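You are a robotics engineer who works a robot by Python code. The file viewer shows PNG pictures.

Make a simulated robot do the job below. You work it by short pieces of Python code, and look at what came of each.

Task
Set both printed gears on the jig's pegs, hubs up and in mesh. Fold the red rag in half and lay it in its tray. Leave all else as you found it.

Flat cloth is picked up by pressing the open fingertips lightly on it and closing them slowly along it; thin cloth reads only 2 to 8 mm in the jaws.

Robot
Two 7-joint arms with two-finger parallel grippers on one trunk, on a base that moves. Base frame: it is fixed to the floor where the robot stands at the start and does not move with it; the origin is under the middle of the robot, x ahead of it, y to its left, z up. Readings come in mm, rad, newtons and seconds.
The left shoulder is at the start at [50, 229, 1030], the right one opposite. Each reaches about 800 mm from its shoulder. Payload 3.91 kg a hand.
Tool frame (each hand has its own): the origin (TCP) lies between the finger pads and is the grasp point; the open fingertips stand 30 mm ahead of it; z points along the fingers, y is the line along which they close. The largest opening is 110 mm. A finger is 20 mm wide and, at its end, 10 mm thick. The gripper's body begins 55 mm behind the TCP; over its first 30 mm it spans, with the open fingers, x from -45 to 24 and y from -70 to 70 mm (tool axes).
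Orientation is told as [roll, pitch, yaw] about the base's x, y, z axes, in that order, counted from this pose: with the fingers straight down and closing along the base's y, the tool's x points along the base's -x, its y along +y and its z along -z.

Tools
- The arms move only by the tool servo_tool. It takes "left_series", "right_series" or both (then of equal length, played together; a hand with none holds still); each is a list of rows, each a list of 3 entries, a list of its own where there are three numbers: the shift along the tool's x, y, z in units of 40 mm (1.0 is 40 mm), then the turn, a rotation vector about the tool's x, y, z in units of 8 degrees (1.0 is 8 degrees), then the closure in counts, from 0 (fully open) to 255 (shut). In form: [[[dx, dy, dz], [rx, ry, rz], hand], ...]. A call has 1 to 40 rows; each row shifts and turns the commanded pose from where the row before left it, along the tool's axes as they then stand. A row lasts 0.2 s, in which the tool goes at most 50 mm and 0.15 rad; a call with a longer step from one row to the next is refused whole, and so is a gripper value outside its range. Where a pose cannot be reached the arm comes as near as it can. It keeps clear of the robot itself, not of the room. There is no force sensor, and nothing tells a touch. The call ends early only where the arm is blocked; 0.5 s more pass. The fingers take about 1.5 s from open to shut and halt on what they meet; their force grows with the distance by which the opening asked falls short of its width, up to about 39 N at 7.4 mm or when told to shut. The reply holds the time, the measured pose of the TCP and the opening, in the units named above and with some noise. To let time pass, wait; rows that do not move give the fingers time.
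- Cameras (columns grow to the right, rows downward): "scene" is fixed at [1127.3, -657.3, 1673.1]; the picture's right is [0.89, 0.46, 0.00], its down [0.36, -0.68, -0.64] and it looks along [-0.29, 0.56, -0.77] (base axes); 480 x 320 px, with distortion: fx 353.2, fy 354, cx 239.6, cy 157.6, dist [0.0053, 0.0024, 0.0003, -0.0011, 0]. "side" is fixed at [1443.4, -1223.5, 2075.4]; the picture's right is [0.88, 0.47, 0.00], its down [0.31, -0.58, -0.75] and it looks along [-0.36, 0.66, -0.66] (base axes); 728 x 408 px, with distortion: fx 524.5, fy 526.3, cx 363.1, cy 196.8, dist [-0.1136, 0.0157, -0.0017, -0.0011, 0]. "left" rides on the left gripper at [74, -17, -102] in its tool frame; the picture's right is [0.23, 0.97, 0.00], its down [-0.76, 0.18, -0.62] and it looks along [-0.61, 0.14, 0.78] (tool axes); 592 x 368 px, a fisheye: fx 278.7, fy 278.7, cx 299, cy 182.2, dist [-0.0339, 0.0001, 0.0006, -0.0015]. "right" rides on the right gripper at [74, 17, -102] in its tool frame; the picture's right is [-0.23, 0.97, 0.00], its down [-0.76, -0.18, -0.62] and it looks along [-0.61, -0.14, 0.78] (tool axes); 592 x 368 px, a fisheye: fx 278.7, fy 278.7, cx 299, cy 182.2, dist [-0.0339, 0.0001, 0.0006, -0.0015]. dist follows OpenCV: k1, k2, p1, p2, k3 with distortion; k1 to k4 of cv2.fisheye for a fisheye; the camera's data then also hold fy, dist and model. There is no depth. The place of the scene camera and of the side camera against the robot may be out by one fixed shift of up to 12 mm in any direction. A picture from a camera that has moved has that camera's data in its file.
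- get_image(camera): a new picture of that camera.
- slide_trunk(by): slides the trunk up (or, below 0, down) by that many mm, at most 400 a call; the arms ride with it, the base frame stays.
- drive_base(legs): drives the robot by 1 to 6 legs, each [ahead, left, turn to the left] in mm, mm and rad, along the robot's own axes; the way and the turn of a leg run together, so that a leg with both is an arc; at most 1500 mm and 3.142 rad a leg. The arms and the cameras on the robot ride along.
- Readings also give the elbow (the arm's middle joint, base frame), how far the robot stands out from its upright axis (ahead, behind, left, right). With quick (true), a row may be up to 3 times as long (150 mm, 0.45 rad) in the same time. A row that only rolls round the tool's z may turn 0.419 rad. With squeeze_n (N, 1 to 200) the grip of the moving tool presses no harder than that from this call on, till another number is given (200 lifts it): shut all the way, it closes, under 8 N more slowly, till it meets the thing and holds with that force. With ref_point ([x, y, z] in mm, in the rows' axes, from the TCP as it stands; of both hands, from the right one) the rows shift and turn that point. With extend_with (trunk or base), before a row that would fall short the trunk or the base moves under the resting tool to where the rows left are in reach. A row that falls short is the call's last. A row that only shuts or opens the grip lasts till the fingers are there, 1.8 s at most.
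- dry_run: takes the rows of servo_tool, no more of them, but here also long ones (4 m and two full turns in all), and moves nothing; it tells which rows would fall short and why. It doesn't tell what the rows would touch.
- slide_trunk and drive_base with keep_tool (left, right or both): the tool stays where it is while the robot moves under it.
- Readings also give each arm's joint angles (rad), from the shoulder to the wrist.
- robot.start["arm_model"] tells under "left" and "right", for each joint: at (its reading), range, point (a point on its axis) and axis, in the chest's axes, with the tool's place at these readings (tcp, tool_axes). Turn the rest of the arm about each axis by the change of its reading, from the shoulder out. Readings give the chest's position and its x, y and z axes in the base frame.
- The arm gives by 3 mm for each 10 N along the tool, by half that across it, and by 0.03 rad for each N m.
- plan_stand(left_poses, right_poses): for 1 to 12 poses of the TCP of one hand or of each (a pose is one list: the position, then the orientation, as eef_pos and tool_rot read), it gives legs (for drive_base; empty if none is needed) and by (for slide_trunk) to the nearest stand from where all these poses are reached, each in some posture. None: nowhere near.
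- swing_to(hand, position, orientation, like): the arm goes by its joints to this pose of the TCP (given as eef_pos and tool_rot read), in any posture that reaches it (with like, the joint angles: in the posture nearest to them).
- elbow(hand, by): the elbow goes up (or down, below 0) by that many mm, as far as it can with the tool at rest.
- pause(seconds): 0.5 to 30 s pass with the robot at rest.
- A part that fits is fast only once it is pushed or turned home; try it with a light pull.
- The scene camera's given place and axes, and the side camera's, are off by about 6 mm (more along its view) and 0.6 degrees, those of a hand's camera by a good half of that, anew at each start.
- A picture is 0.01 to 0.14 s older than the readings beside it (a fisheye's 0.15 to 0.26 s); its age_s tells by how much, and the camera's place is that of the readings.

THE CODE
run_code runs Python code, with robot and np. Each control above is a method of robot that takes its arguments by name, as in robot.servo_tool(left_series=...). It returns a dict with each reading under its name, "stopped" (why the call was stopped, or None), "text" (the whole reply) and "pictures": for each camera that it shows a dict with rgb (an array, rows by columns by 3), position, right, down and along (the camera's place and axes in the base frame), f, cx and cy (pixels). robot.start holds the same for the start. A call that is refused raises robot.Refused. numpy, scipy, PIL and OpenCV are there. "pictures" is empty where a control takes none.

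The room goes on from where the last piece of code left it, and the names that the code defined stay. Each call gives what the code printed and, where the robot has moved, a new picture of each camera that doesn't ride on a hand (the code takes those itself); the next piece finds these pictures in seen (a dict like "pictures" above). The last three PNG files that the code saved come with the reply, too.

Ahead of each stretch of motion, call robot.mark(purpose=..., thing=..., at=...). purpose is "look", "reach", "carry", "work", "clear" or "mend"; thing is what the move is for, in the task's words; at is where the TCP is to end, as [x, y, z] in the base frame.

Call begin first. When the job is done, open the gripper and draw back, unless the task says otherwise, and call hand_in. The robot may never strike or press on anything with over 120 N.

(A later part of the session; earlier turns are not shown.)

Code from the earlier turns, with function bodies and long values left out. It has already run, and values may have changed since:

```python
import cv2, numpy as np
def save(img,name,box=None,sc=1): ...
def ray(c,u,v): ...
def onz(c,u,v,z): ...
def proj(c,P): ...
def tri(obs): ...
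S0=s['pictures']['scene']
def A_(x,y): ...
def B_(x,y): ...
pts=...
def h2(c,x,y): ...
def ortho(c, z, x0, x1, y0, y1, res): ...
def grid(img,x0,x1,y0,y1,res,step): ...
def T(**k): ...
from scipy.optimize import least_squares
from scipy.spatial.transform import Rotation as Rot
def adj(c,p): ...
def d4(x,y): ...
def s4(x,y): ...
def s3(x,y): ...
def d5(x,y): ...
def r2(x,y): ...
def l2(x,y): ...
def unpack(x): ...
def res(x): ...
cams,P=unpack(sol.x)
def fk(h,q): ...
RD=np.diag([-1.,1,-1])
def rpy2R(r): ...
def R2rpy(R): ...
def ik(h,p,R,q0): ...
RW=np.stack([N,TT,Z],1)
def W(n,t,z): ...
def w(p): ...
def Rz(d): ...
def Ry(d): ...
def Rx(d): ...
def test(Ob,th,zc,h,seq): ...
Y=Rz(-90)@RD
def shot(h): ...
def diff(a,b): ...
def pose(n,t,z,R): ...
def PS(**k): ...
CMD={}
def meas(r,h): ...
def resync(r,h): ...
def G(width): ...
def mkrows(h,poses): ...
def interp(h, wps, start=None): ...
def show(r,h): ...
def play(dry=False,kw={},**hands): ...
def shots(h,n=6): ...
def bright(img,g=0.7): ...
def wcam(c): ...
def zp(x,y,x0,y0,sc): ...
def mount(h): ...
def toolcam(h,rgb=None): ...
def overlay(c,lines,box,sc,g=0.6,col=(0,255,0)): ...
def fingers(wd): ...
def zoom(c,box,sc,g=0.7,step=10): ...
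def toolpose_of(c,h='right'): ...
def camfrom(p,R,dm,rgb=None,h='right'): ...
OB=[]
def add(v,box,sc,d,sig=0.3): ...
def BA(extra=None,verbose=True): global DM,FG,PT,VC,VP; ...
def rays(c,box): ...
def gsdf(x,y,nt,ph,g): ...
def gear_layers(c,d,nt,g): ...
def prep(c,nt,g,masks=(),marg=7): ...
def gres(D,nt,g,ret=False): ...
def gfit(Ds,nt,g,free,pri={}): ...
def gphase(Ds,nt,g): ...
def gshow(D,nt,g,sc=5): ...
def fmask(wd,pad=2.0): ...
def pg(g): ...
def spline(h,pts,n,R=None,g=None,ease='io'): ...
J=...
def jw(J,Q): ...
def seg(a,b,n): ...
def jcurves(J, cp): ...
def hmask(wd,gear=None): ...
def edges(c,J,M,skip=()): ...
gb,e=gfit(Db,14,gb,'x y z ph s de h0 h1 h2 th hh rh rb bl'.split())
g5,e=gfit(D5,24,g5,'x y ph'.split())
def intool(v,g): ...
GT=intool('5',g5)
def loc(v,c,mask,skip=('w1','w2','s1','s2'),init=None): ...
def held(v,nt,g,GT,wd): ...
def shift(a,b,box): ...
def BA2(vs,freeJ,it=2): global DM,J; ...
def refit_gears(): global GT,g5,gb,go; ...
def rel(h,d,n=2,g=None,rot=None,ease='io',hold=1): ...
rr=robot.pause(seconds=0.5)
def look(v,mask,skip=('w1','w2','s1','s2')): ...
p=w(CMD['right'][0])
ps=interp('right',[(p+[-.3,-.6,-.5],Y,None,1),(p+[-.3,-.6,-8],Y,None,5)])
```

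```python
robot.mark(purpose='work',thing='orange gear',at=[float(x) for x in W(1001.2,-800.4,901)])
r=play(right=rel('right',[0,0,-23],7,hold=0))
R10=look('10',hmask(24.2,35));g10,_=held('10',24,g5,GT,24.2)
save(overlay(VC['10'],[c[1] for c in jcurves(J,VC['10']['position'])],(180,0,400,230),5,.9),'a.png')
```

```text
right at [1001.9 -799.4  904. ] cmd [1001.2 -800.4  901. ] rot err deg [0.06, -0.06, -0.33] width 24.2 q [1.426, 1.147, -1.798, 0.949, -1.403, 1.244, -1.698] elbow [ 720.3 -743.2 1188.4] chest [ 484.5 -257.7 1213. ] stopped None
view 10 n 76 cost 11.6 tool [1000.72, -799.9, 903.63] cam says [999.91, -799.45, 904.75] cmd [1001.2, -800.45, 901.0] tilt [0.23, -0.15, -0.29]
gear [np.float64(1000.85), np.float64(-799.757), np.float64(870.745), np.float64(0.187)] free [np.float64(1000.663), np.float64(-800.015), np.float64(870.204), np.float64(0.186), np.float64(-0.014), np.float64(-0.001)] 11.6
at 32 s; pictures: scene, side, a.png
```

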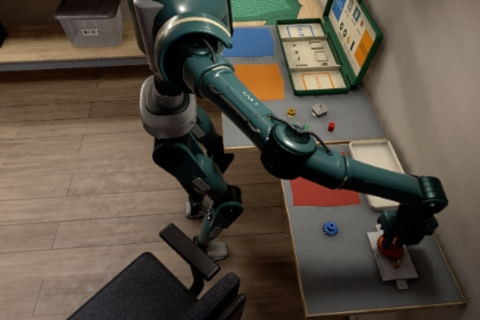

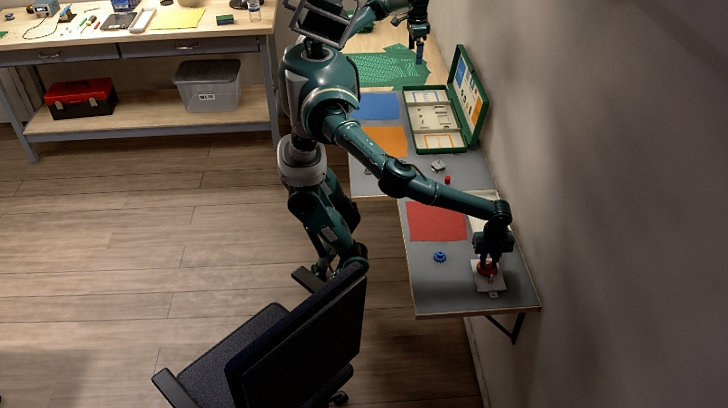

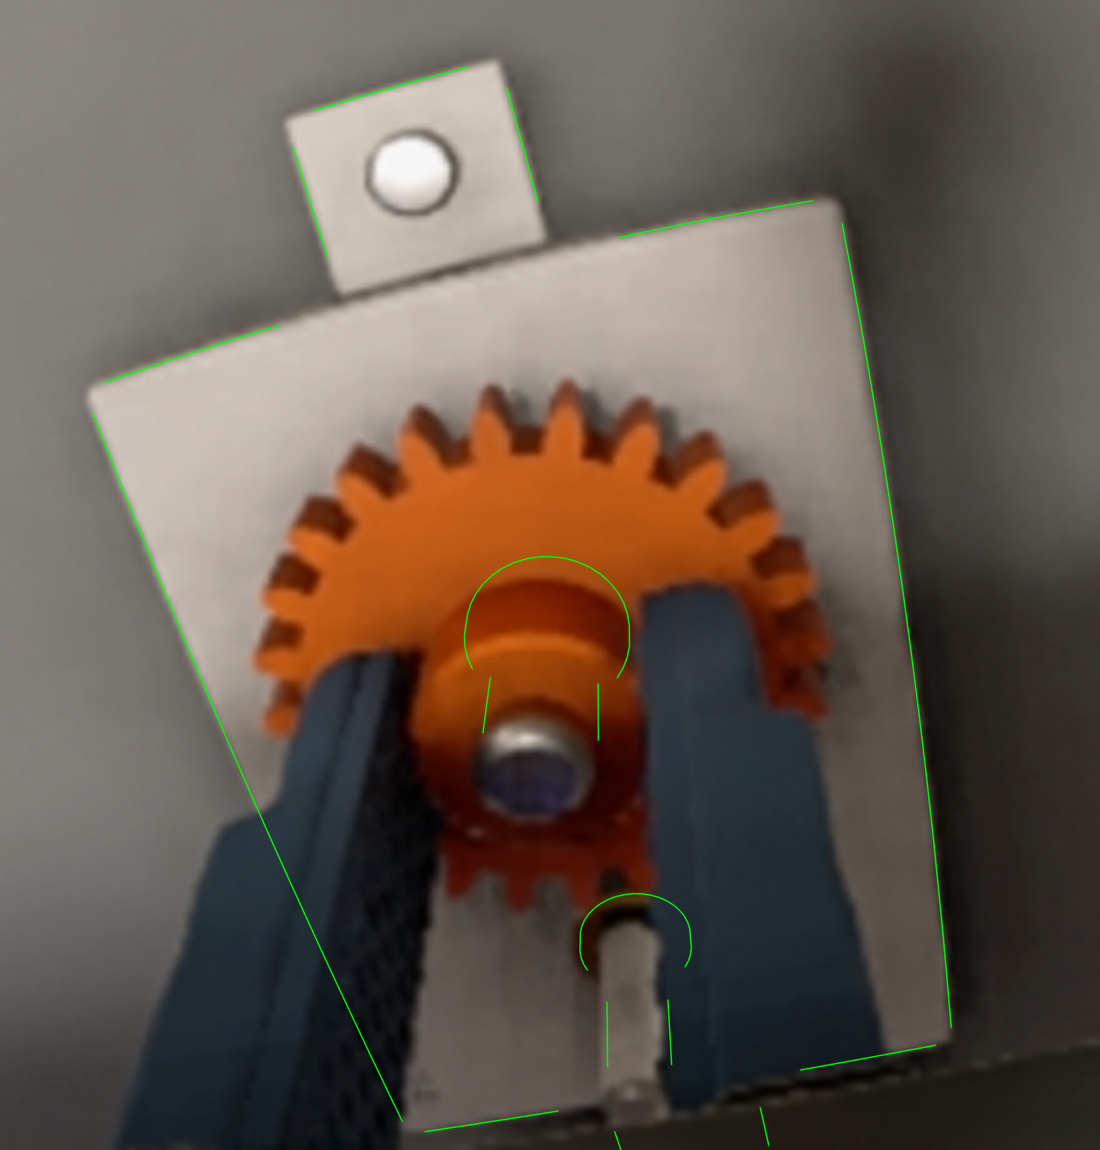

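```python
robot.mark(purpose='clear',thing='orange gear',at=[float(x) for x in W(1001,-800,925)])
ps=interp('right',[((1001.2,-800.4,902.5),Y,G(38),1),((1001.2,-800.4,902.5),Y,G(38),2)])
r=play(right=ps)
robot.mark(purpose='reach',thing='blue gear',at=[float(x) for x in W(867.7,-738.7,894.5)])
r=play(right=spline('right',[(1000,-800,925),(970,-786,945),(890,-748,940),(868.5,-739,915),(867.7,-738.7,894.5)],14,g=G(36)))
rr=robot.pause(seconds=0.5)
R11=shots('right',4);loc('11',wcam(R11),hmask(36),())
save(bright(R11['rgb'],.85),'a.png',None,2)
```

```text
right at [1001.3 -800.6  903.1] cmd [1001.2 -800.4  902.5] rot err deg [0.06, -0.06, -0.33] width 38.1 q [1.424, 1.147, -1.798, 0.953, -1.405, 1.243, -1.696] elbow [ 717.6 -745.8 1182.3] chest [ 484.8 -258.  1212.9] stopped None
right at [ 866.5 -737.6  892.7] cmd [ 867.7 -738.7  894.5] rot err deg [-0.06, -0.11, -0.21] width 36.0 q [1.415, 1.583, -1.831, 1.747, -1.649, 1.157, -1.302] elbow [ 594.9 -793.2 1204. ] chest [ 484.9 -258.1 1212.9] stopped None
view 11 n 90 cost 23.1 tool [867.59, -737.96, 893.22] cam says [866.37, -737.48, 893.8] cmd [867.7, -738.7, 894.5] tilt [0.02, -0.21, -0.2]
at 37 s; pictures: scene, side, a.png
```

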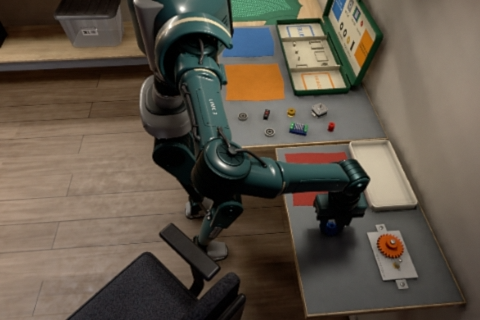

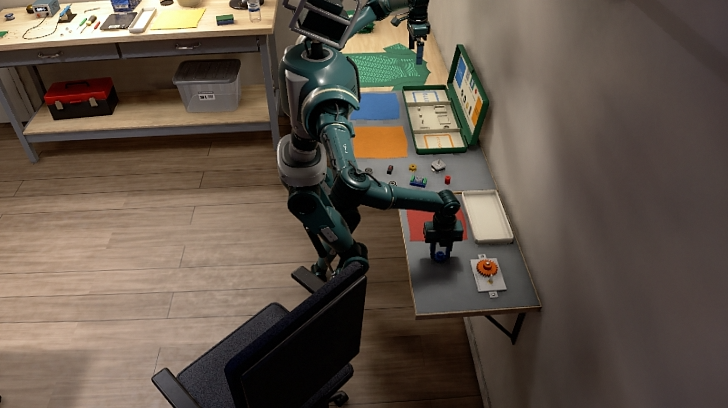

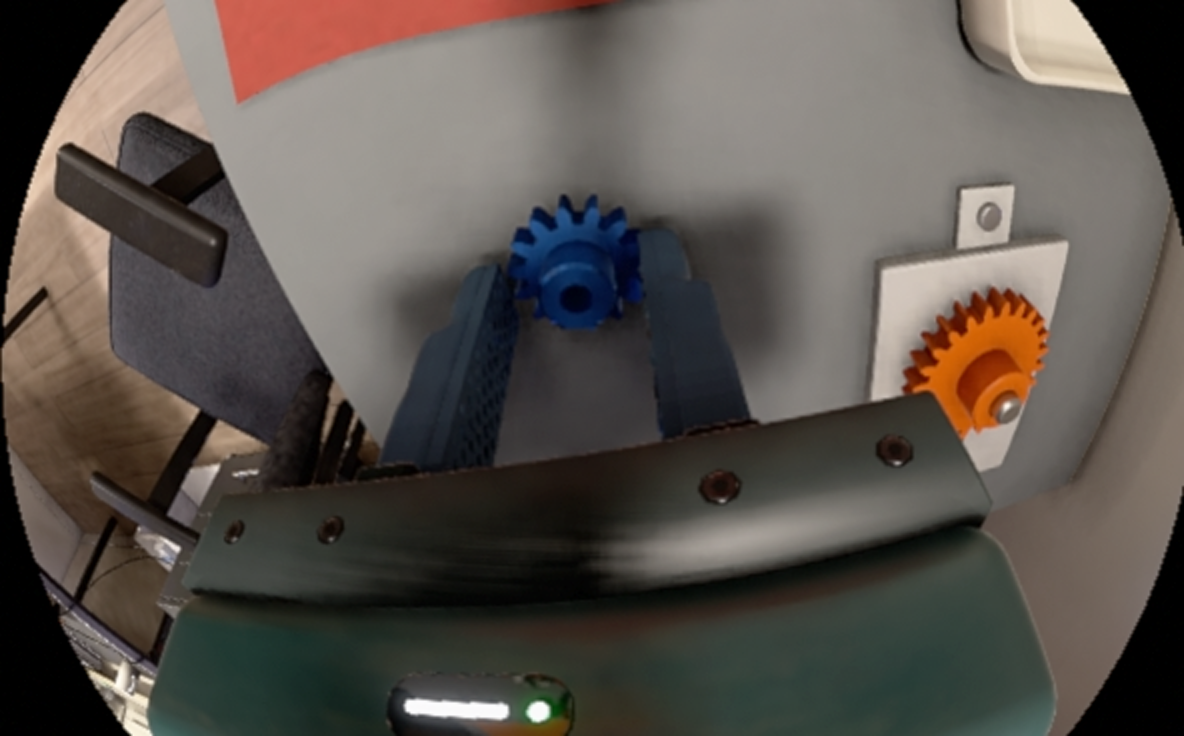

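```python
r=play(right=interp('right',[((867.7,-738.7,894.5),Y,255,1)]),kw=dict(squeeze_n=30))
R12=look('12',hmask(r['right_width']),('w1','w2','s1','s2'));wb=r['right_width']
D=[prep(VC['11'],14,gb,fmask(36,1.5),marg=4)];g11,e=gfit(D,14,gb,'x y ph'.split());print('before',pg(g11),e)
D=[prep(VC['12'],14,gb,fmask(wb,1.5),marg=4)];g12,e=gfit(D,14,g11,'x y ph'.split());print('held',pg(g12),e)
GTb=intool('12',g12);print(np.round(GTb,2).tolist())
go2=dict(g10);D=[prep(VC['11'],24,go2,[np.array([[0,368],[0,262],[105,242],[300,222],[470,190],[505,250],[592,250],[592,368]])],marg=4)];go2,e=gfit(D,24,go2,'x y ph'.split());print('orange',pg(go2),e)
def want_blue(pho):
    po=2*np.pi/24;pb=2*np.pi/14
    gap=((pho+np.pi/2+po/2+po/2)%po)-po/2
    return (np.pi/2-gap*24/14)%pb
dph=(want_blue(go2['ph'])-g12['ph']+np.pi/14)%(2*np.pi/14)-np.pi/14;print('turn deg',np.degrees(dph))
if 16<wb<21 and abs(np.degrees(dph)+4.5)<3:
    robot.mark(purpose='carry',thing='blue gear',at=[float(x) for x in W(1000.9,-848.2,903)])
    r=play(right=spline('right',[(870,-742,920),(900,-775,950),(975,-838,952),(1000.9,-848.2,936)],14,R=Rz(np.degrees(dph))@Y))
    R13=shots('right',1);rr=robot.pause(seconds=0.5);R13=shots('right',4)
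    save(zoom(R13,(180,0,400,230),5,.8),'a.png')
```

```text
right at [ 866.5 -737.6  893. ] cmd [ 867.7 -738.7  894.5] rot err deg [-0.06, -0.11, -0.21] width 18.4 q [1.415, 1.583, -1.831, 1.747, -1.649, 1.159, -1.302] elbow [ 594.9 -793.2 1204. ] chest [ 484.9 -258.1 1212.9] stopped None
view 12 n 87 cost 18.1 tool [867.59, -738.02, 893.38] cam says [866.47, -737.52, 893.89] cmd [867.7, -738.7, 894.5] tilt [0.02, -0.23, -0.21]
before {'s': 0.963, 'ad': 2.5, 'de': 2.31, 'h0': 2.393, 'h1': 1.995, 'h2': 0.852, 'th': 9.54, 'hh': 13.45, 'bl': 0.517, 'ph': 0.209, 'ax': 0.0, 'ay': 0.0, 'x': 868.398, 'y': -737.901, 'z': 860.105, 'rh': 9.676, 'rb': 4.026} 6.432540238738943
held {'s': 0.963, 'ad': 2.5, 'de': 2.31, 'h0': 2.393, 'h1': 1.995, 'h2': 0.852, 'th': 9.54, 'hh': 13.45, 'bl': 0.517, 'ph': 0.193, 'ax': 0.0, 'ay': 0.0, 'x': 867.5, 'y': -737.883, 'z': 860.105, 'rh': 9.676, 'rb': 4.026} 5.535899388000919
[0.13, -0.23, 33.27]
orange {'s': 0.972, 'ad': 2.5, 'de': 2.489, 'h0': 2.208, 'h1': 1.88, 'h2': 0.797, 'th': 9.306, 'hh': 13.636, 'bl': 0.632, 'ph': 0.189, 'ax': 0.0, 'ay': 0.0, 'x': 1000.097, 'y': -799.157, 'z': 870.745, 'rh': 13.176, 'rb': 5.986} 11.76219051071911
turn deg -3.8880588533015286
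right at [ 999.4 -847.7  935. ] cmd [1000.9 -848.2  936. ] rot err deg [-0.12, -0.11, 0.07] width 18.4 q [1.499, 1.127, -1.833, 0.759, -1.353, 1.323, -1.81] elbow [ 725.9 -741.4 1192.7] chest [ 484.8 -258.8 1210.3] stopped None
at 42 s; pictures: scene, side, a.png
```

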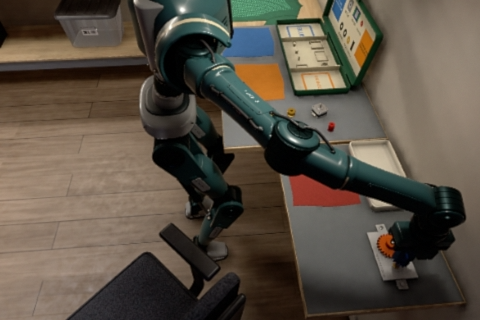

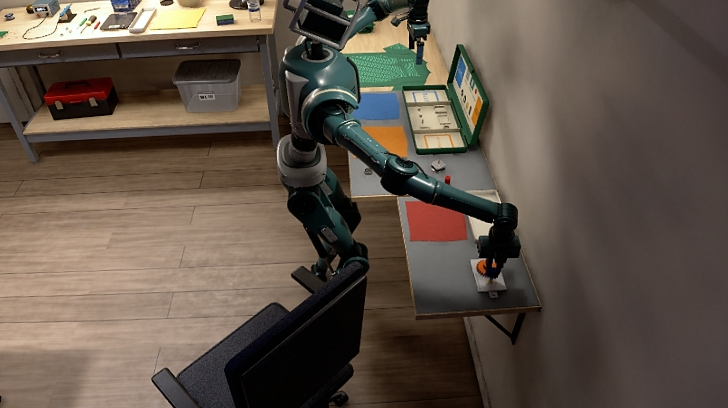

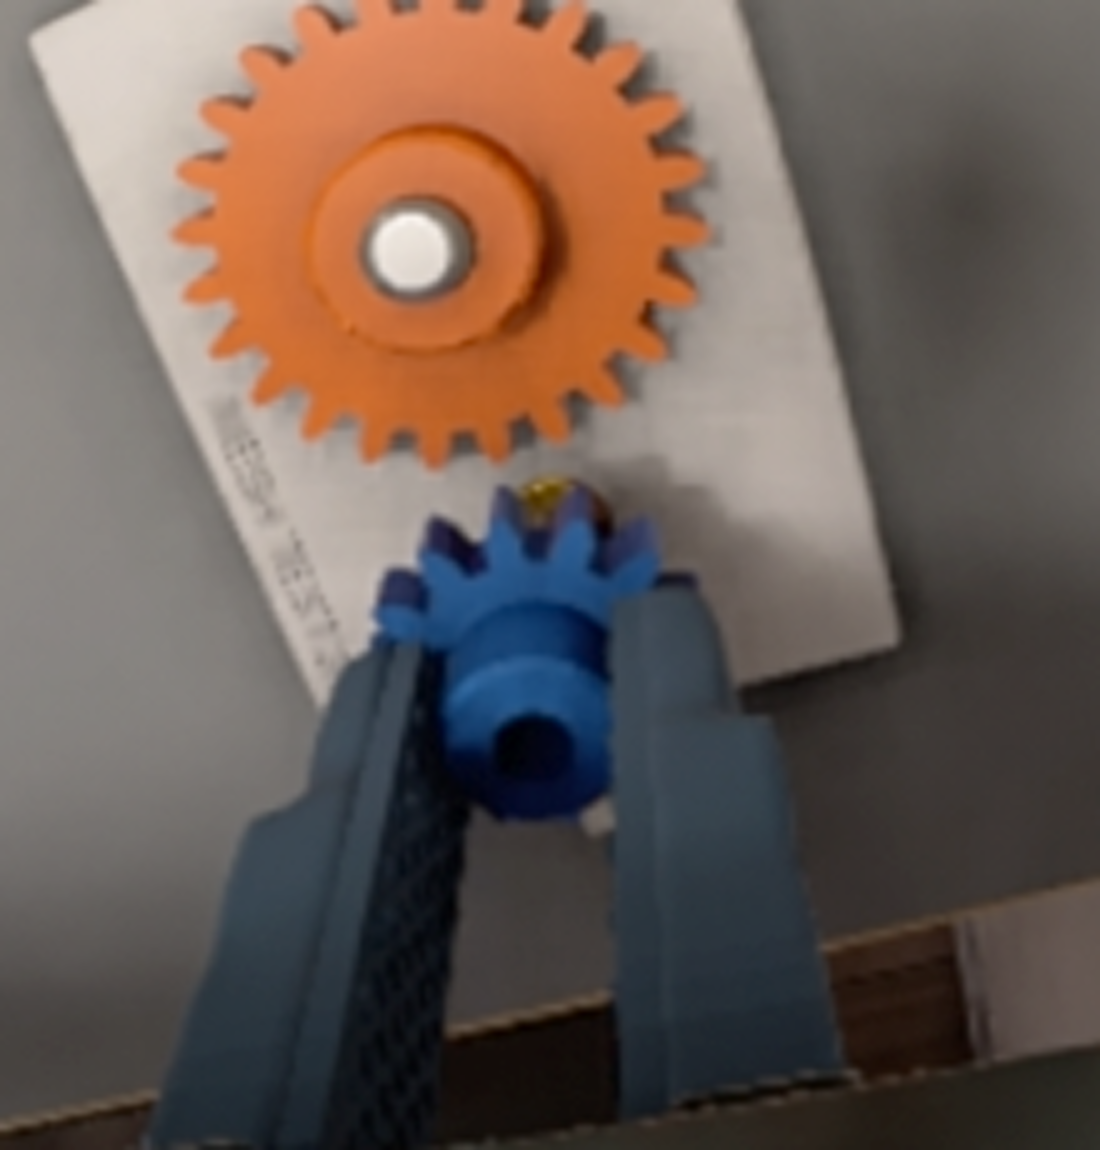

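```python
def bluemask():
    tc=camfrom(np.zeros(3),np.eye(3),DM);a=np.linspace(0,6.28,40)
    Q=np.vstack([np.stack([21.5*np.cos(a),21.5*np.sin(a),0*a+z],1) for z in(33,43)])
    return cv2.convexHull(proj(tc,Q).astype(np.float32)).reshape(-1,2)
def pegmask(c,x,y,r_):
    a=np.linspace(0,6.28,20);Q=np.vstack([np.stack([x+r_*np.cos(a),y+r_*np.sin(a),0*a+z],1) for z in(883,889.5)])
    return cv2.convexHull(proj(c,Q).astype(np.float32)).reshape(-1,2)
def both(v,c,gbl):
    loc(v,wcam(c),hmask(wb,22))
    D=[prep(VC[v],24,g10,[bluemask(),pegmask(VC[v],1000.7,-800,7)]+fmask(wb),marg=4)]
    a,e=gfit(D,24,g10,'x y ph'.split());b_,e=gfit(D,24,a,'x y z ph'.split());print('orange',[round(float(a[k]),3) for k in('x','y','z','ph')],[round(float(b_[k]),3) for k in('x','y','z','ph')],round(e,1))
    yaw=Rot.from_matrix(VP[v][1]@VP['12'][1].T).as_rotvec()[2]
    p=VP[v][0]+VP[v][1]@GTb;g=dict(g12,x=p[0],y=p[1],z=p[2],ph=g12['ph']+yaw);D=[prep(VC[v],14,g,fmask(wb,1.5),marg=2)]
    h,e=gfit(D,14,g,'x y ph'.split());h2_,e=gfit(D,14,h,'x y z ph'.split())
    print('blue pred',[round(float(g[k]),3) for k in('x','y','z','ph')],'fit',[round(float(h[k]),3) for k in('x','y','z','ph')],[round(float(h2_[k]),3) for k in('x','y','z','ph')],round(e,1),'want ph',round(want_blue(a['ph']),3))
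    return a,h
a13,h13=both('13',R13,g12)
save(overlay(VC['13'],[c[1] for c in jcurves(J,VC['13']['position'])],(180,0,400,230),5,.8),'a.png')
```

```text
view 13 n 66 cost 5.9 tool [999.72, -847.02, 934.85] cam says [999.79, -847.71, 935.62] cmd [1000.9, -848.2, 936.0] tilt [-0.05, -0.19, -3.82]
orange [1000.894, -800.069, 870.745, 0.189] [1000.763, -800.169, 869.883, 0.188] 10.8
blue pred [999.615, -846.911, 901.571, 0.13] fit [999.444, -846.918, 901.571, 0.12] [999.456, -846.899, 901.613, 0.12] 9.6 want ph 0.125
at 42 s; pictures: a.png
```

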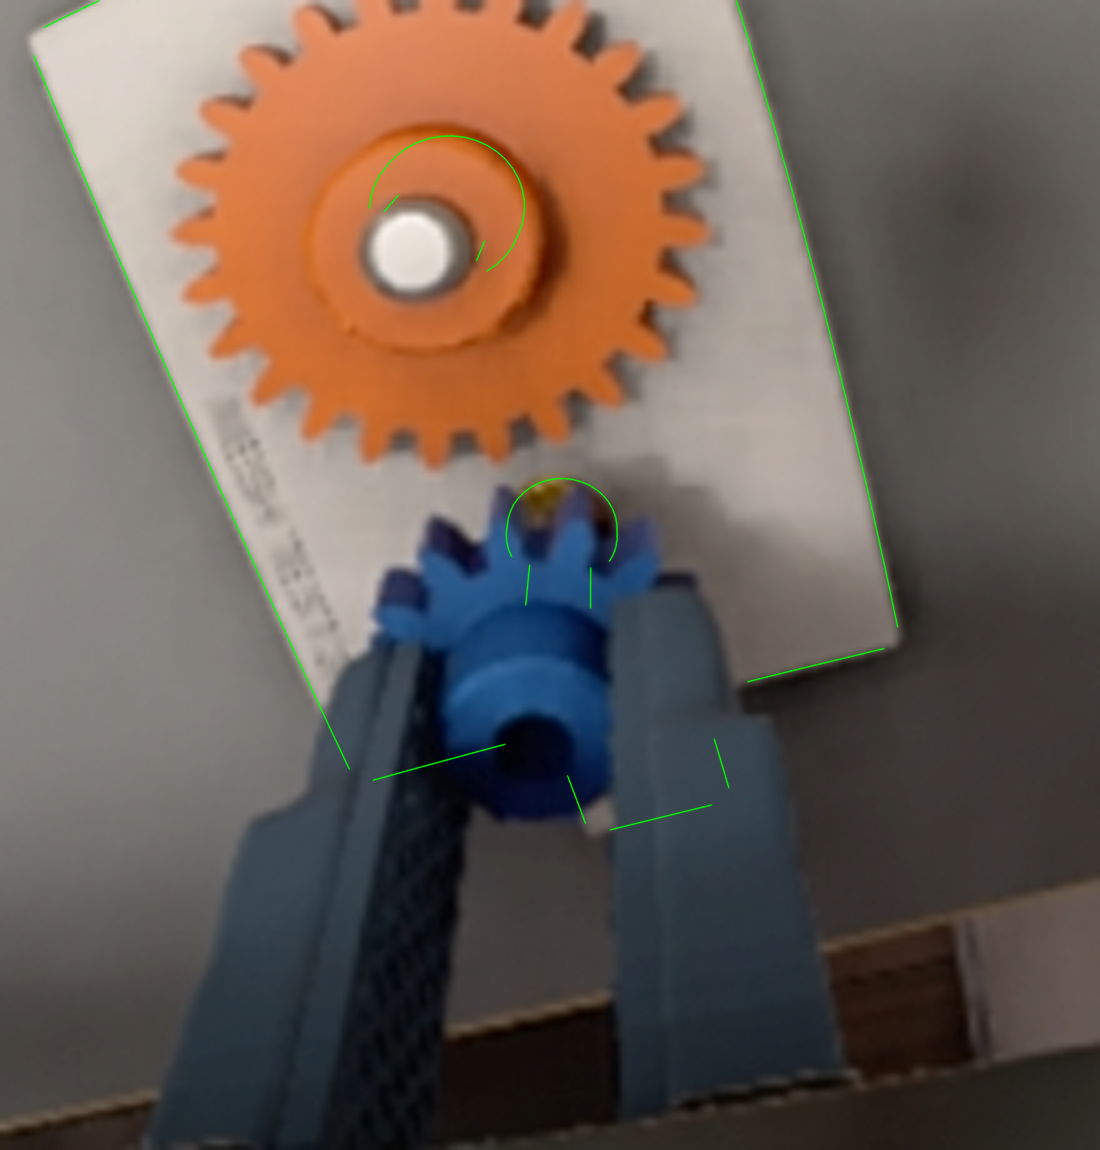

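```python
p=w(CMD['right'][0]);Rb=RW.T@CMD['right'][1]
r=play(right=interp('right',[(p+[1.4,-.8,-1],Rb,None,2),(p+[1.4,-.8,-11.5],Rb,None,6)]))
rr=robot.pause(seconds=0.5);R14=shots('right',4);a14,h14=both('14',R14,g12)
save(zoom(R14,(180,0,400,230),4,.8),'a.png')
```

```text
right at [1000.8 -849.4  923.1] cmd [1002.3 -849.   924.5] rot err deg [0.06, -0.0, 0.18] width 18.4 q [1.463, 1.103, -1.826, 0.712, -1.33, 1.307, -1.836] elbow [ 730.5 -736.5 1186.7] chest [ 484.6 -258.6 1210.3] stopped None
view 14 n 65 cost 8.1 tool [1000.98, -847.97, 923.49] cam says [1002.69, -848.88, 923.79] cmd [1002.3, -849.0, 924.5] tilt [0.07, -0.1, -3.75]
orange [1000.854, -799.987, 870.745, 0.189] [1000.687, -800.093, 869.758, 0.188] 10.9
blue pred [1000.828, -847.778, 890.217, 0.132] fit [1000.696, -847.746, 890.217, 0.124] [1000.89, -847.454, 890.921, 0.126] 7.6 want ph 0.125
at 44 s; pictures: scene, side, a.png
```

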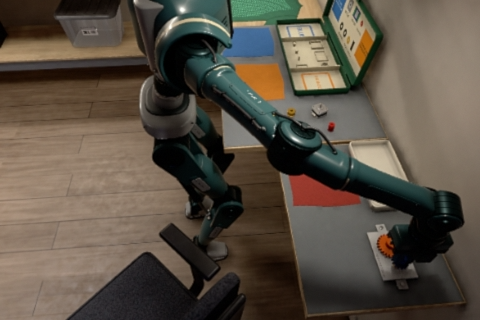

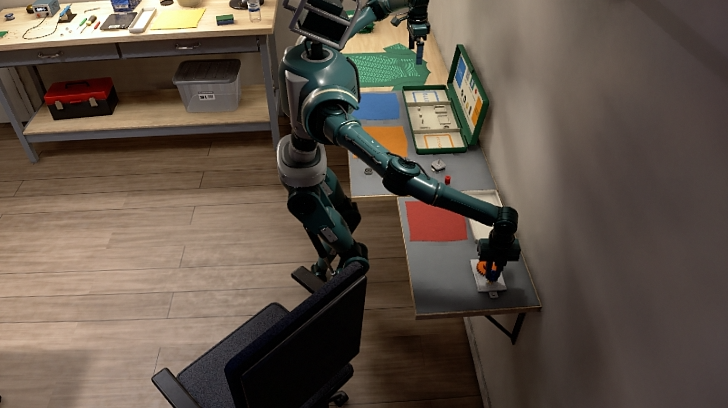

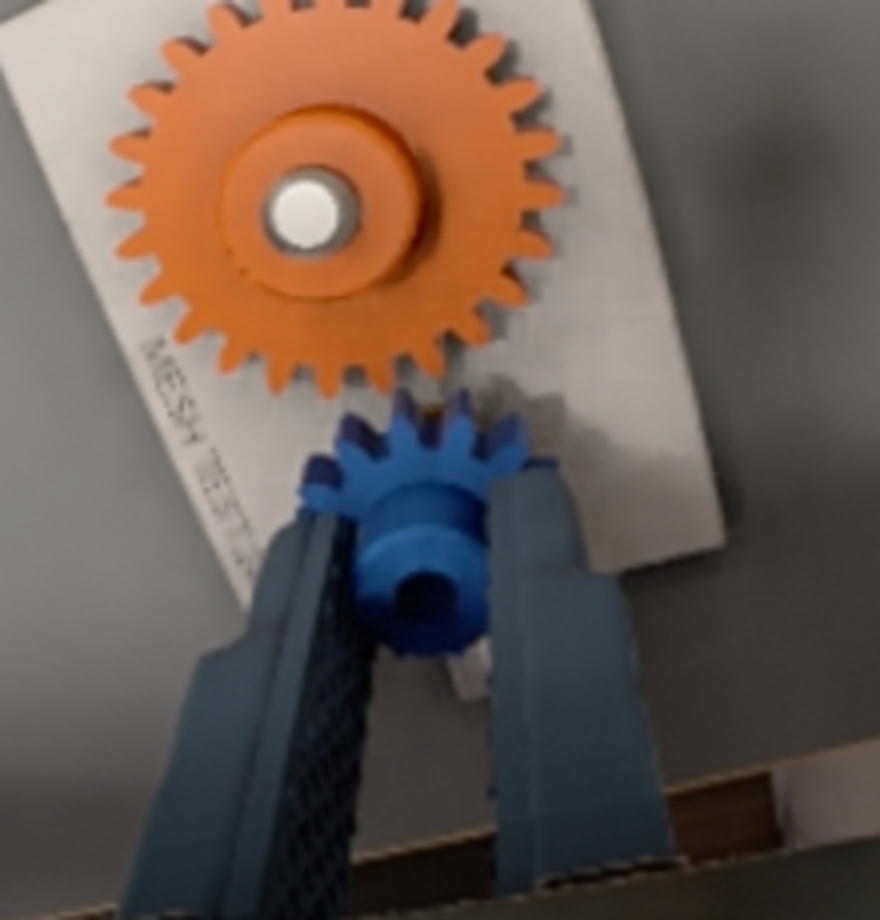

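```python
robot.mark(purpose='work',thing='blue gear',at=[float(x) for x in W(1002.3,-849,902.7)])
r=play(right=rel('right',[0,0,-14],6,hold=0,ease='lin'))
rr=robot.pause(seconds=0.5);R15=shots('right',4);a15,h15=both('15',R15,g12)
if VP['15'][0][2]<911.2:
    r=play(right=rel('right',[0,0,-7.8],3,hold=0,ease='lin'))
    rr=robot.pause(seconds=0.5);R16=shots('right',4);a16,h16=both('16',R16,g12)
    save(zoom(R16,(180,0,400,230),5,.8),'a.png')
else: save(zoom(R15,(180,0,400,230),5,.8),'a.png')
```

```text
right at [1001.1 -848.9  910.5] cmd [1002.3 -849.   910.5] rot err deg [-0.06, 0.0, -0.05] width 18.4 q [1.424, 1.086, -1.82, 0.689, -1.316, 1.279, -1.845] elbow [ 733.6 -729.7 1180.3] chest [ 484.5 -258.6 1210.3] stopped None
view 15 n 66 cost 9.5 tool [1001.11, -847.67, 909.59] cam says [1001.18, -847.0, 909.37] cmd [1002.3, -849.0, 910.5] tilt [-0.06, -0.05, -3.83]
orange [1000.889, -799.94, 870.745, 0.188] [1000.733, -800.042, 869.882, 0.188] 10.8
blue pred [1000.928, -847.556, 876.318, 0.13] fit [1000.984, -847.37, 876.318, 0.138] [1000.733, -847.749, 875.502, 0.133] 11.9 want ph 0.126
right at [ 999.9 -848.9  903. ] cmd [1002.3 -849.   902.7] rot err deg [-0.13, -0.16, -0.05] width 18.4 q [1.407, 1.08, -1.817, 0.682, -1.309, 1.264, -1.848] elbow [ 737.3 -735.  1176.9] chest [ 484.5 -258.7 1210.4] stopped None
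view 16 n 65 cost 7.8 tool [1001.0, -847.64, 903.23] cam says [1000.47, -847.97, 903.37] cmd [1002.3, -849.0, 902.7] tilt [-0.01, -0.18, -3.83]
orange [1000.884, -800.101, 870.745, 0.188] [1000.72, -800.196, 869.871, 0.188] 11.1
blue pred [1000.887, -847.499, 869.957, 0.13] fit [1001.018, -847.262, 869.957, 0.143] [1000.708, -847.737, 868.939, 0.138] 15.5 want ph 0.127
at 48 s; pictures: scene, side, a.png
```

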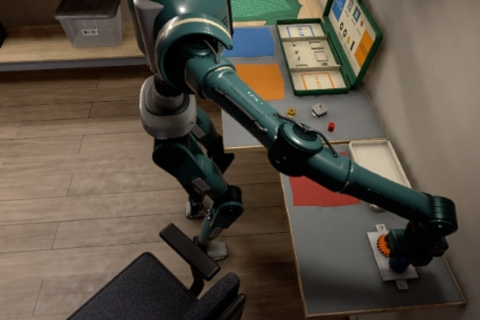

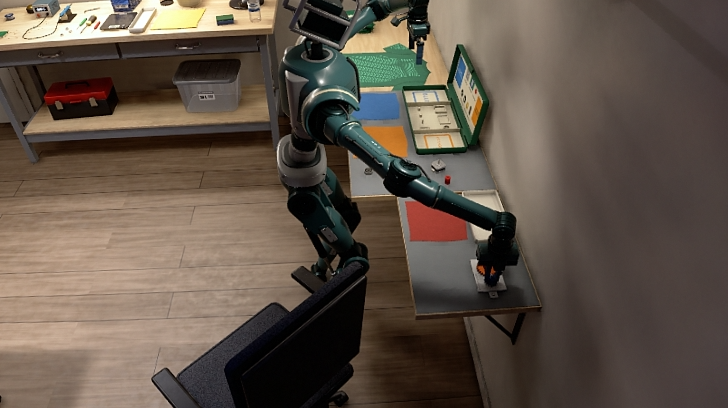

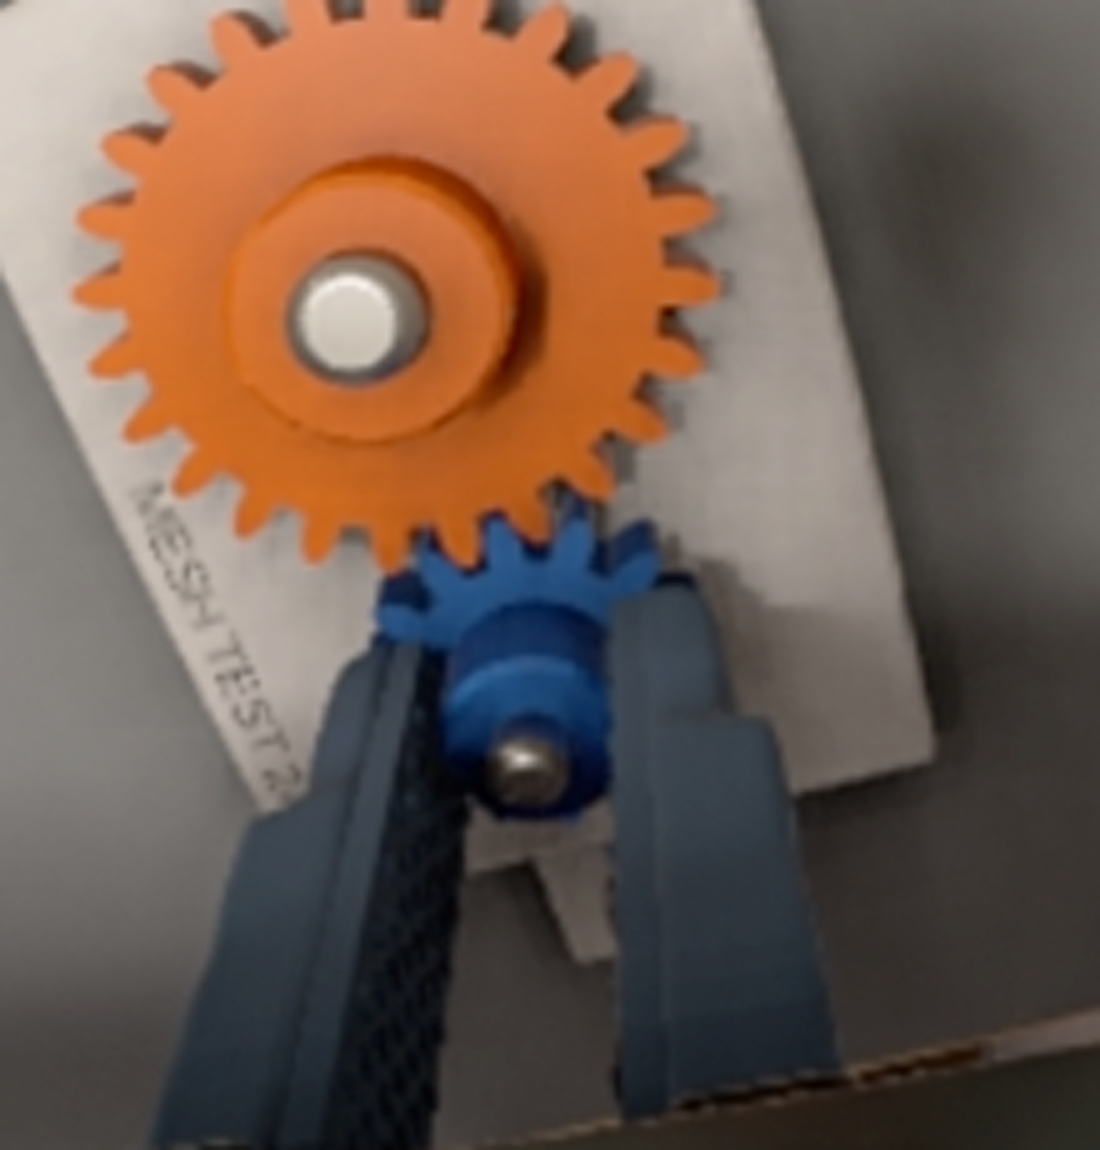

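```python
# register scene camera (start picture) and view 2 to the hand-camera frame
def wc(c):return wcam(c)
Sw=wcam(cams['S']);Sw['rgb']=S0['rgb']
ref={'jig1':jw(J,[J['a0'],J['b1'],0])[0],'jig2':jw(J,[J['a1'],J['b1'],0])[0],'jig3':jw(J,[J['a1'],J['b0'],0])[0],'jig4':jw(J,[J['a0'],J['b0'],0])[0],'blue hub':np.array([868.1,-737.85,874]),'orange hub':np.array([853.7,-828.2,874]),'peg1':np.array([1000.7,-800,888]),'peg2':np.array([1000.7,-847.7,888])}
def f(x):
    c=adj(Sw,x*np.array([1,1,1,1e-3,1e-3,1e-3]));return np.r_[np.ravel([(proj(c,ref[k])[0]-A_(*pts[k][0])[1:])/.4 for k in ref]),x[:3]/6,x[3:]/4]
so=least_squares(f,np.zeros(6));Sw=adj(Sw,so.x*np.array([1,1,1,1e-3,1e-3,1e-3]));print(so.x,so.cost)
def f(x):
    c=adj(VC['2'],x*np.array([1,1,1,1e-3,1e-3,1e-3]));m={'A':'jig1','B':'jig2','C':'jig3','D':'jig4','bb':'blue hub','ob':'orange hub','p1':'peg1'}
    return np.r_[np.ravel([(proj(c,ref[m[k]])[0]-uv)/.3 for v,k,uv,_ in OB if v=='2' and k in m]),x[:3]/2,x[3:]/5]
so=least_squares(f,np.zeros(6));V2=adj(VC['2'],so.x*np.array([1,1,1,1e-3,1e-3,1e-3]));print(so.x,so.cost)
b=(750,1150,-720,-420,0.4)
save(grid(ortho(Sw,851,*b),*b,20),'a.png');save(grid(ortho(V2,851,*b),*b,20),'b.png')
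for k,a,b_ in(('tray1',(450,60),(527,197)),('tray2',(645,48),(549,310)),('tray4',(556,388),(316,240))):print(k,*tri([(Sw,)+A_(*a)[1:],h2(V2,*b_)]))
save(grid(ortho(V2,875,*b),*b,20),'c.png')
```

```text
[ 2.2  0.5 -3.  -0.4  0.3 -0.8] 1.4142761326358808
[ 0.4  0.8  0.2 -1.2  0.9 -0.5] 6.495523492596954
tray1 [ 990.8 -461.   874.3] [2.2, 2.2]
tray2 [1114.6 -461.7  875.5] [0.3, 0.3]
tray4 [ 989.5 -691.5  870.4] [2.7, 2.7]
at 48 s; pictures: a.png, b.png, c.png
```

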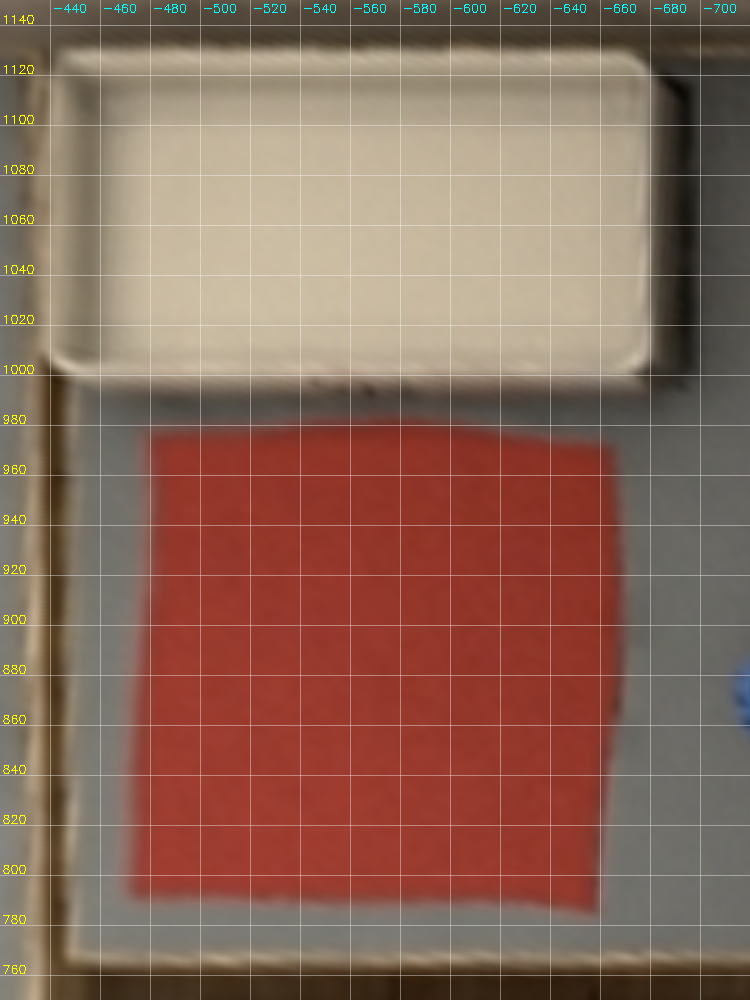

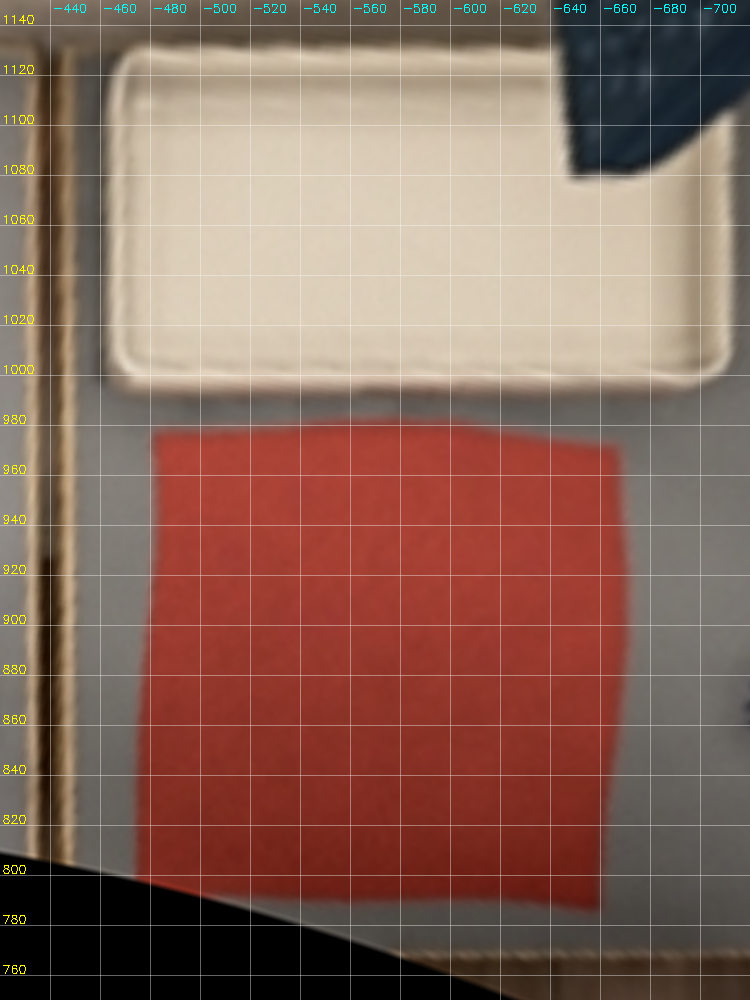

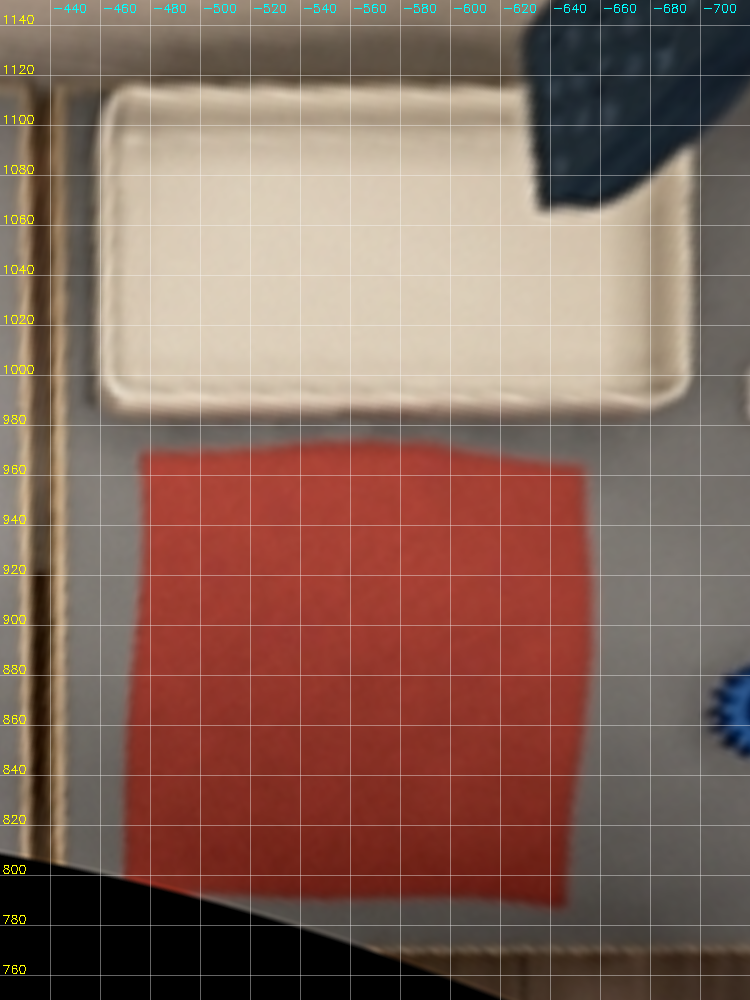

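```python
last=robot.pause(seconds=0.5)
def test2(Ow,phi,zc,h,seq):
    q=np.array(last[h+'_joint angles']);Rb=Rz(phi);Oc=np.array([Ow[0],Ow[1],zc])
    for tip,R in seq:
        p=np.array(tip)-30*R[:,2]
        q,e=ik(h,Rb.T@(p-Oc),Rb.T@R,q);js=fk(h,q)[2]
        print(h,tip,'err %.1f'%e,np.round(q,2).tolist(),'elbow',Rb@js[3]+Oc,'d %.0f'%np.linalg.norm(js[5]-js[1]))
def HR(al,be,yaw=-2):return Ry(-be)@Rz(yaw)@Rx(-al)@Y
for Ow,phi,zc,al in(((485,-258.5),4.8,1211,20),((485,-258.5),4.8,1211,30),((432,-265),-22,1211,15),((432,-265),-22,1150,10)):
    print(Ow,phi,zc,al)
    test2(Ow,phi,zc,'left',[((880,-350,1000),Rz(-50)@RD),((884,-497,850),HR(al,0)),((950,-500,970),HR(al,25)),((1088,-503,950),HR(al,40)),((1088,-503,920),HR(al,40)),((1035,-503,875),HR(al,42))])
    test2(Ow,phi,zc,'right',[((880,-650,850),HR(0,0)),((1088,-656,920),HR(0,40)),((1035,-656,875),HR(0,42))])
```

```text
(485, -258.5) 4.8 1211 20
left (880, -350, 1000) err 0.0 [1.56, -0.11, -1.53, 1.43, 1.56, -1.61, 0.58] elbow [ 825.   -54.6 1209. ] d 488
left (884, -497, 850) err 0.0 [1.18, -0.4, -1.63, 0.92, 1.35, -1.1, -0.37] elbow [ 782.8 -143.7 1104.7] d 564
left (950, -500, 970) err 0.0 [1.45, -0.36, -1.62, 1.16, 1.08, -1.13, -0.15] elbow [ 806.  -130.4 1174.9] d 533
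left (1088, -503, 950) err 23.7 [1.31, -0.4, -1.57, 0.78, 0.81, -0.81, -0.41] elbow [ 794.7 -142.8 1139.9] d 580
left (1088, -503, 920) err 27.0 [1.24, -0.4, -1.57, 0.75, 0.74, -0.77, -0.41] elbow [ 789.1 -143.2 1121.5] d 582
left (1035, -503, 875) err 11.3 [1.09, -0.4, -1.57, 0.85, 0.47, -0.85, -0.26] elbow [ 772.2 -144.7 1081.9] d 572
right (880, -650, 850) err 0.0 [1.39, 1.43, -1.84, 1.88, -1.74, 1.15, -0.97] elbow [ 639.7 -780.7 1194.7] d 393
right (1088, -656, 920) err 0.0 [1.38, 1.28, -1.72, 1.64, -2.14, 0.65, -0.77] elbow [ 684.  -763.7 1187.6] d 446
right (1035, -656, 875) err 0.0 [1.22, 1.38, -1.74, 1.79, -2.48, 0.55, -0.47] elbow [ 651.8 -775.8 1181. ] d 414
(485, -258.5) 4.8 1211 30
left (880, -350, 1000) err 0.0 [1.56, -0.11, -1.53, 1.43, 1.56, -1.61, 0.58] elbow [ 825.   -54.6 1209. ] d 488
left (884, -497, 850) err 0.0 [1.16, -0.28, -1.65, 1.07, 1.4, -0.92, -0.38] elbow [ 791.6 -107.2 1093.6] d 546
left (950, -500, 970) err 0.0 [1.41, -0.24, -1.62, 1.27, 1.07, -0.95, -0.16] elbow [ 814.6  -95.7 1163.3] d 514
left (1088, -503, 950) err 6.0 [1.3, -0.4, -1.57, 0.69, 0.99, -0.65, -0.59] elbow [ 794.2 -142.8 1138.1] d 587
left (1088, -503, 920) err 10.1 [1.24, -0.4, -1.57, 0.67, 0.94, -0.6, -0.6] elbow [ 788.6 -143.3 1120.1] d 589
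left (1035, -503, 875) err 0.0 [1.12, -0.35, -1.63, 0.85, 0.61, -0.65, -0.3] elbow [ 780.2 -130.4 1085.9] d 572
right (880, -650, 850) err 0.0 [1.39, 1.43, -1.84, 1.88, -1.74, 1.15, -0.97] elbow [ 639.7 -780.7 1194.7] d 393
right (1088, -656, 920) err 0.0 [1.38, 1.28, -1.72, 1.64, -2.14, 0.65, -0.77] elbow [ 684.  -763.7 1187.6] d 446
right (1035, -656, 875) err 0.0 [1.22, 1.38, -1.74, 1.79, -2.48, 0.55, -0.47] elbow [ 651.8 -775.8 1181. ] d 414
(432, -265) -22 1211 15
left (880, -350, 1000) err 0.0 [1.51, 0.52, -1.47, 1.75, 1.53, -1.65, 0.74] elbow [ 873.8  -50.3 1196.8] d 421
left (884, -497, 850) err 0.0 [1.27, 0.19, -1.61, 1.29, 1.33, -1.14, -0.1] elbow [ 850.7 -146.6 1117.7] d 511
left (950, -500, 970) err 0.0 [1.5, 0.21, -1.63, 1.47, 1.06, -1.27, 0.07] elbow [ 865.5 -143.6 1189.2] d 479
left (1088, -503, 950) err 0.0 [1.46, 0.13, -1.73, 1.05, 0.88, -0.99, -0.12] elbow [ 857.3 -167.6 1174.7] d 549
left (1088, -503, 920) err 0.0 [1.41, 0.11, -1.75, 1.0, 0.85, -0.94, -0.1] elbow [ 853.2 -172.5 1158.9] d 555
left (1035, -503, 875) err 0.0 [1.34, 0.13, -1.81, 1.18, 0.64, -1.01, 0.15] elbow [ 849.9 -166.  1134.2] d 530
right (880, -650, 850) err 0.0 [1.46, 0.48, -1.86, 1.17, -1.53, 1.22, -1.22] elbow [ 606.2 -718.4 1173.6] d 530
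right (1088, -656, 920) err 0.0 [1.41, 0.22, -1.73, 0.67, -1.59, 0.63, -1.43] elbow [ 654.4 -655.1 1159.3] d 590
right (1035, -656, 875) err 0.0 [1.35, 0.44, -1.78, 1.05, -1.94, 0.52, -1.05] elbow [ 610.9 -706.7 1144. ] d 548
(432, -265) -22 1150 10
left (880, -350, 1000) err 0.0 [1.6, 0.5, -1.39, 1.73, 1.63, -1.76, 0.75] elbow [ 874.1  -54.9 1162.6] d 427
left (884, -497, 850) err 0.0 [1.37, 0.15, -1.55, 1.3, 1.4, -1.33, -0.07] elbow [ 855.6 -160.5 1089.8] d 510
left (950, -500, 970) err 0.0 [1.62, 0.15, -1.59, 1.41, 1.18, -1.43, 0.03] elbow [ 861.1 -161.2 1165.7] d 490
left (1088, -503, 950) err 0.0 [1.58, 0.09, -1.71, 1.02, 0.98, -1.15, -0.17] elbow [ 854.7 -181.4 1149.2] d 552
left (1088, -503, 920) err 0.0 [1.53, 0.08, -1.73, 1.0, 0.95, -1.11, -0.14] elbow [ 853.2 -184.  1133.9] d 554
left (1035, -503, 875) err 0.0 [1.47, 0.1, -1.8, 1.21, 0.78, -1.17, 0.1] elbow [ 854.2 -176.4 1113.6] d 524
right (880, -650, 850) err 0.0 [1.57, 0.52, -1.84, 1.25, -1.49, 1.32, -1.2] elbow [ 599.3 -727.9 1144.1] d 517
right (1088, -656, 920) err 0.0 [1.52, 0.27, -1.72, 0.78, -1.6, 0.73, -1.37] elbow [ 649.4 -669.9 1131.8] d 580
right (1035, -656, 875) err 0.0 [1.47, 0.49, -1.78, 1.16, -1.89, 0.62, -1.03] elbow [ 605.1 -720.4 1118. ] d 532
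at 48 s; pictures: scene, side
```

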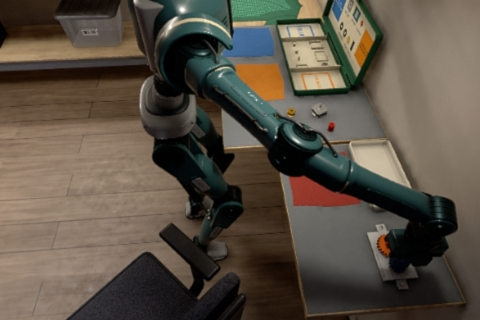

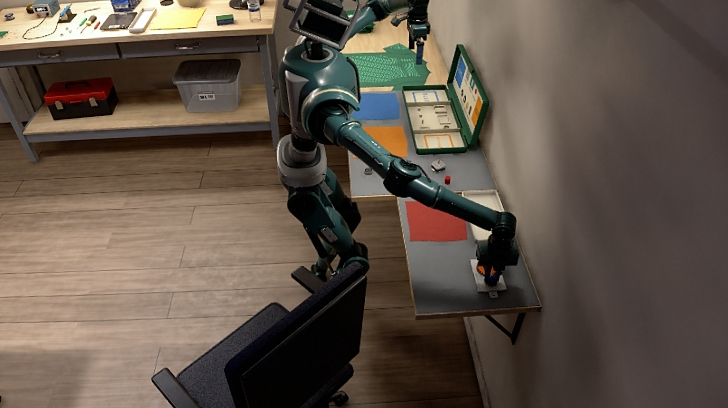

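```python
robot.mark(purpose='clear',thing='blue gear',at=[float(x) for x in W(1001,-848,935)])
p=w(CMD['right'][0]);Rb=RW.T@CMD['right'][1]
r=play(right=interp('right',[(p+[-.8,.3,1],Rb,G(34),1),(p+[-.8,.3,1],Rb,G(34),2),(p+[-1,.5,30],Rb,G(40),4,'io')]))
rr=robot.pause(seconds=0.5);R17=shots('right',4);save(zoom(R17,(180,0,400,230),5,.8),'a.png')
robot.mark(purpose='reach',thing='red rag',at=[float(x) for x in W(880,-650,960)])
r=play(right=spline('right',[(985,-825,955),(920,-715,972),(880,-650,965)],11,R=HR(0,0),g=G(44)))
r=robot.drive_base(legs=[[-49,-8,-0.36]],keep_tool='right');print(r['text'])
print(w(np.r_[r['robot x, y, heading'][:2],0]))
rr=robot.pause(seconds=0.5);show(rr,'right')
R18=shots('right',4);L18=shots('left',4)
save(R18['rgb'],'b.png',None,2);save(L18['rgb'],'c.png',None,2)
```

```text
right at [ 999.  -848.8  932.8] cmd [1001.3 -848.5  932.7] rot err deg [-0.13, -0.16, -0.05] width 39.5 q [1.485, 1.124, -1.817, 0.75, -1.358, 1.321, -1.813] elbow [ 725.3 -740.9 1192.9] chest [ 484.7 -258.8 1210.3] stopped None
right at [ 877.7 -652.3  965.3] cmd [ 880. -650.  965.] rot err deg [-0.01, -0.17, -0.39] width 43.7 q [1.583, 1.527, -1.766, 1.979, -1.644, 1.4, -0.986] elbow [ 613.8 -787.8 1204.1] chest [ 484.9 -258.8 1210.3] stopped None
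clock: 56.6
left_eef_pos: [843.4, 256.6, 1228.9]
left_tool_rot: [0.001, -0.001, 0.272]
left_width: 110.1
left_joint angles: [1.831, 0.653, -1.21, 1.826, 1.934, -2.005, 1.293]
left_elbow: [688.5, 475.5, 1284.1]
right_eef_pos: [1089.0, -93.3, 964.6]
right_tool_rot: [-0.003, 0.0, -1.065]
right_width: 43.7
right_joint angles: [1.576, 0.747, -1.768, 1.436, -1.541, 1.384, -1.117]
right_elbow: [903.3, -322.1, 1210.3]
trunk travel left (down, up): [-433.0, 70.0]
robot x, y, heading: [510.9, 11.9, 0.267]
stands out: [592.0, 295.0, 470.0, 493.0]
chest position: [509.5, 9.5, 1212.4]
chest axes: [[0.9635, 0.2676, -0.0002], [-0.2676, 0.9635, 0.0002], [0.0002, -0.0002, 1.0]]
[ 439.6 -260.6    0. ]
right at [ 873.9 -656.2  964.6] cmd [ 880. -650.  965.] rot err deg [0.01, 0.17, -1.02] width 43.7 q [1.576, 0.747, -1.768, 1.436, -1.541, 1.382, -1.117] elbow [ 591.6 -753.4 1210.8] chest [ 437.1 -261.7 1212.4] stopped None
at 57 s; pictures: scene, side, a.png, b.png, c.png
```

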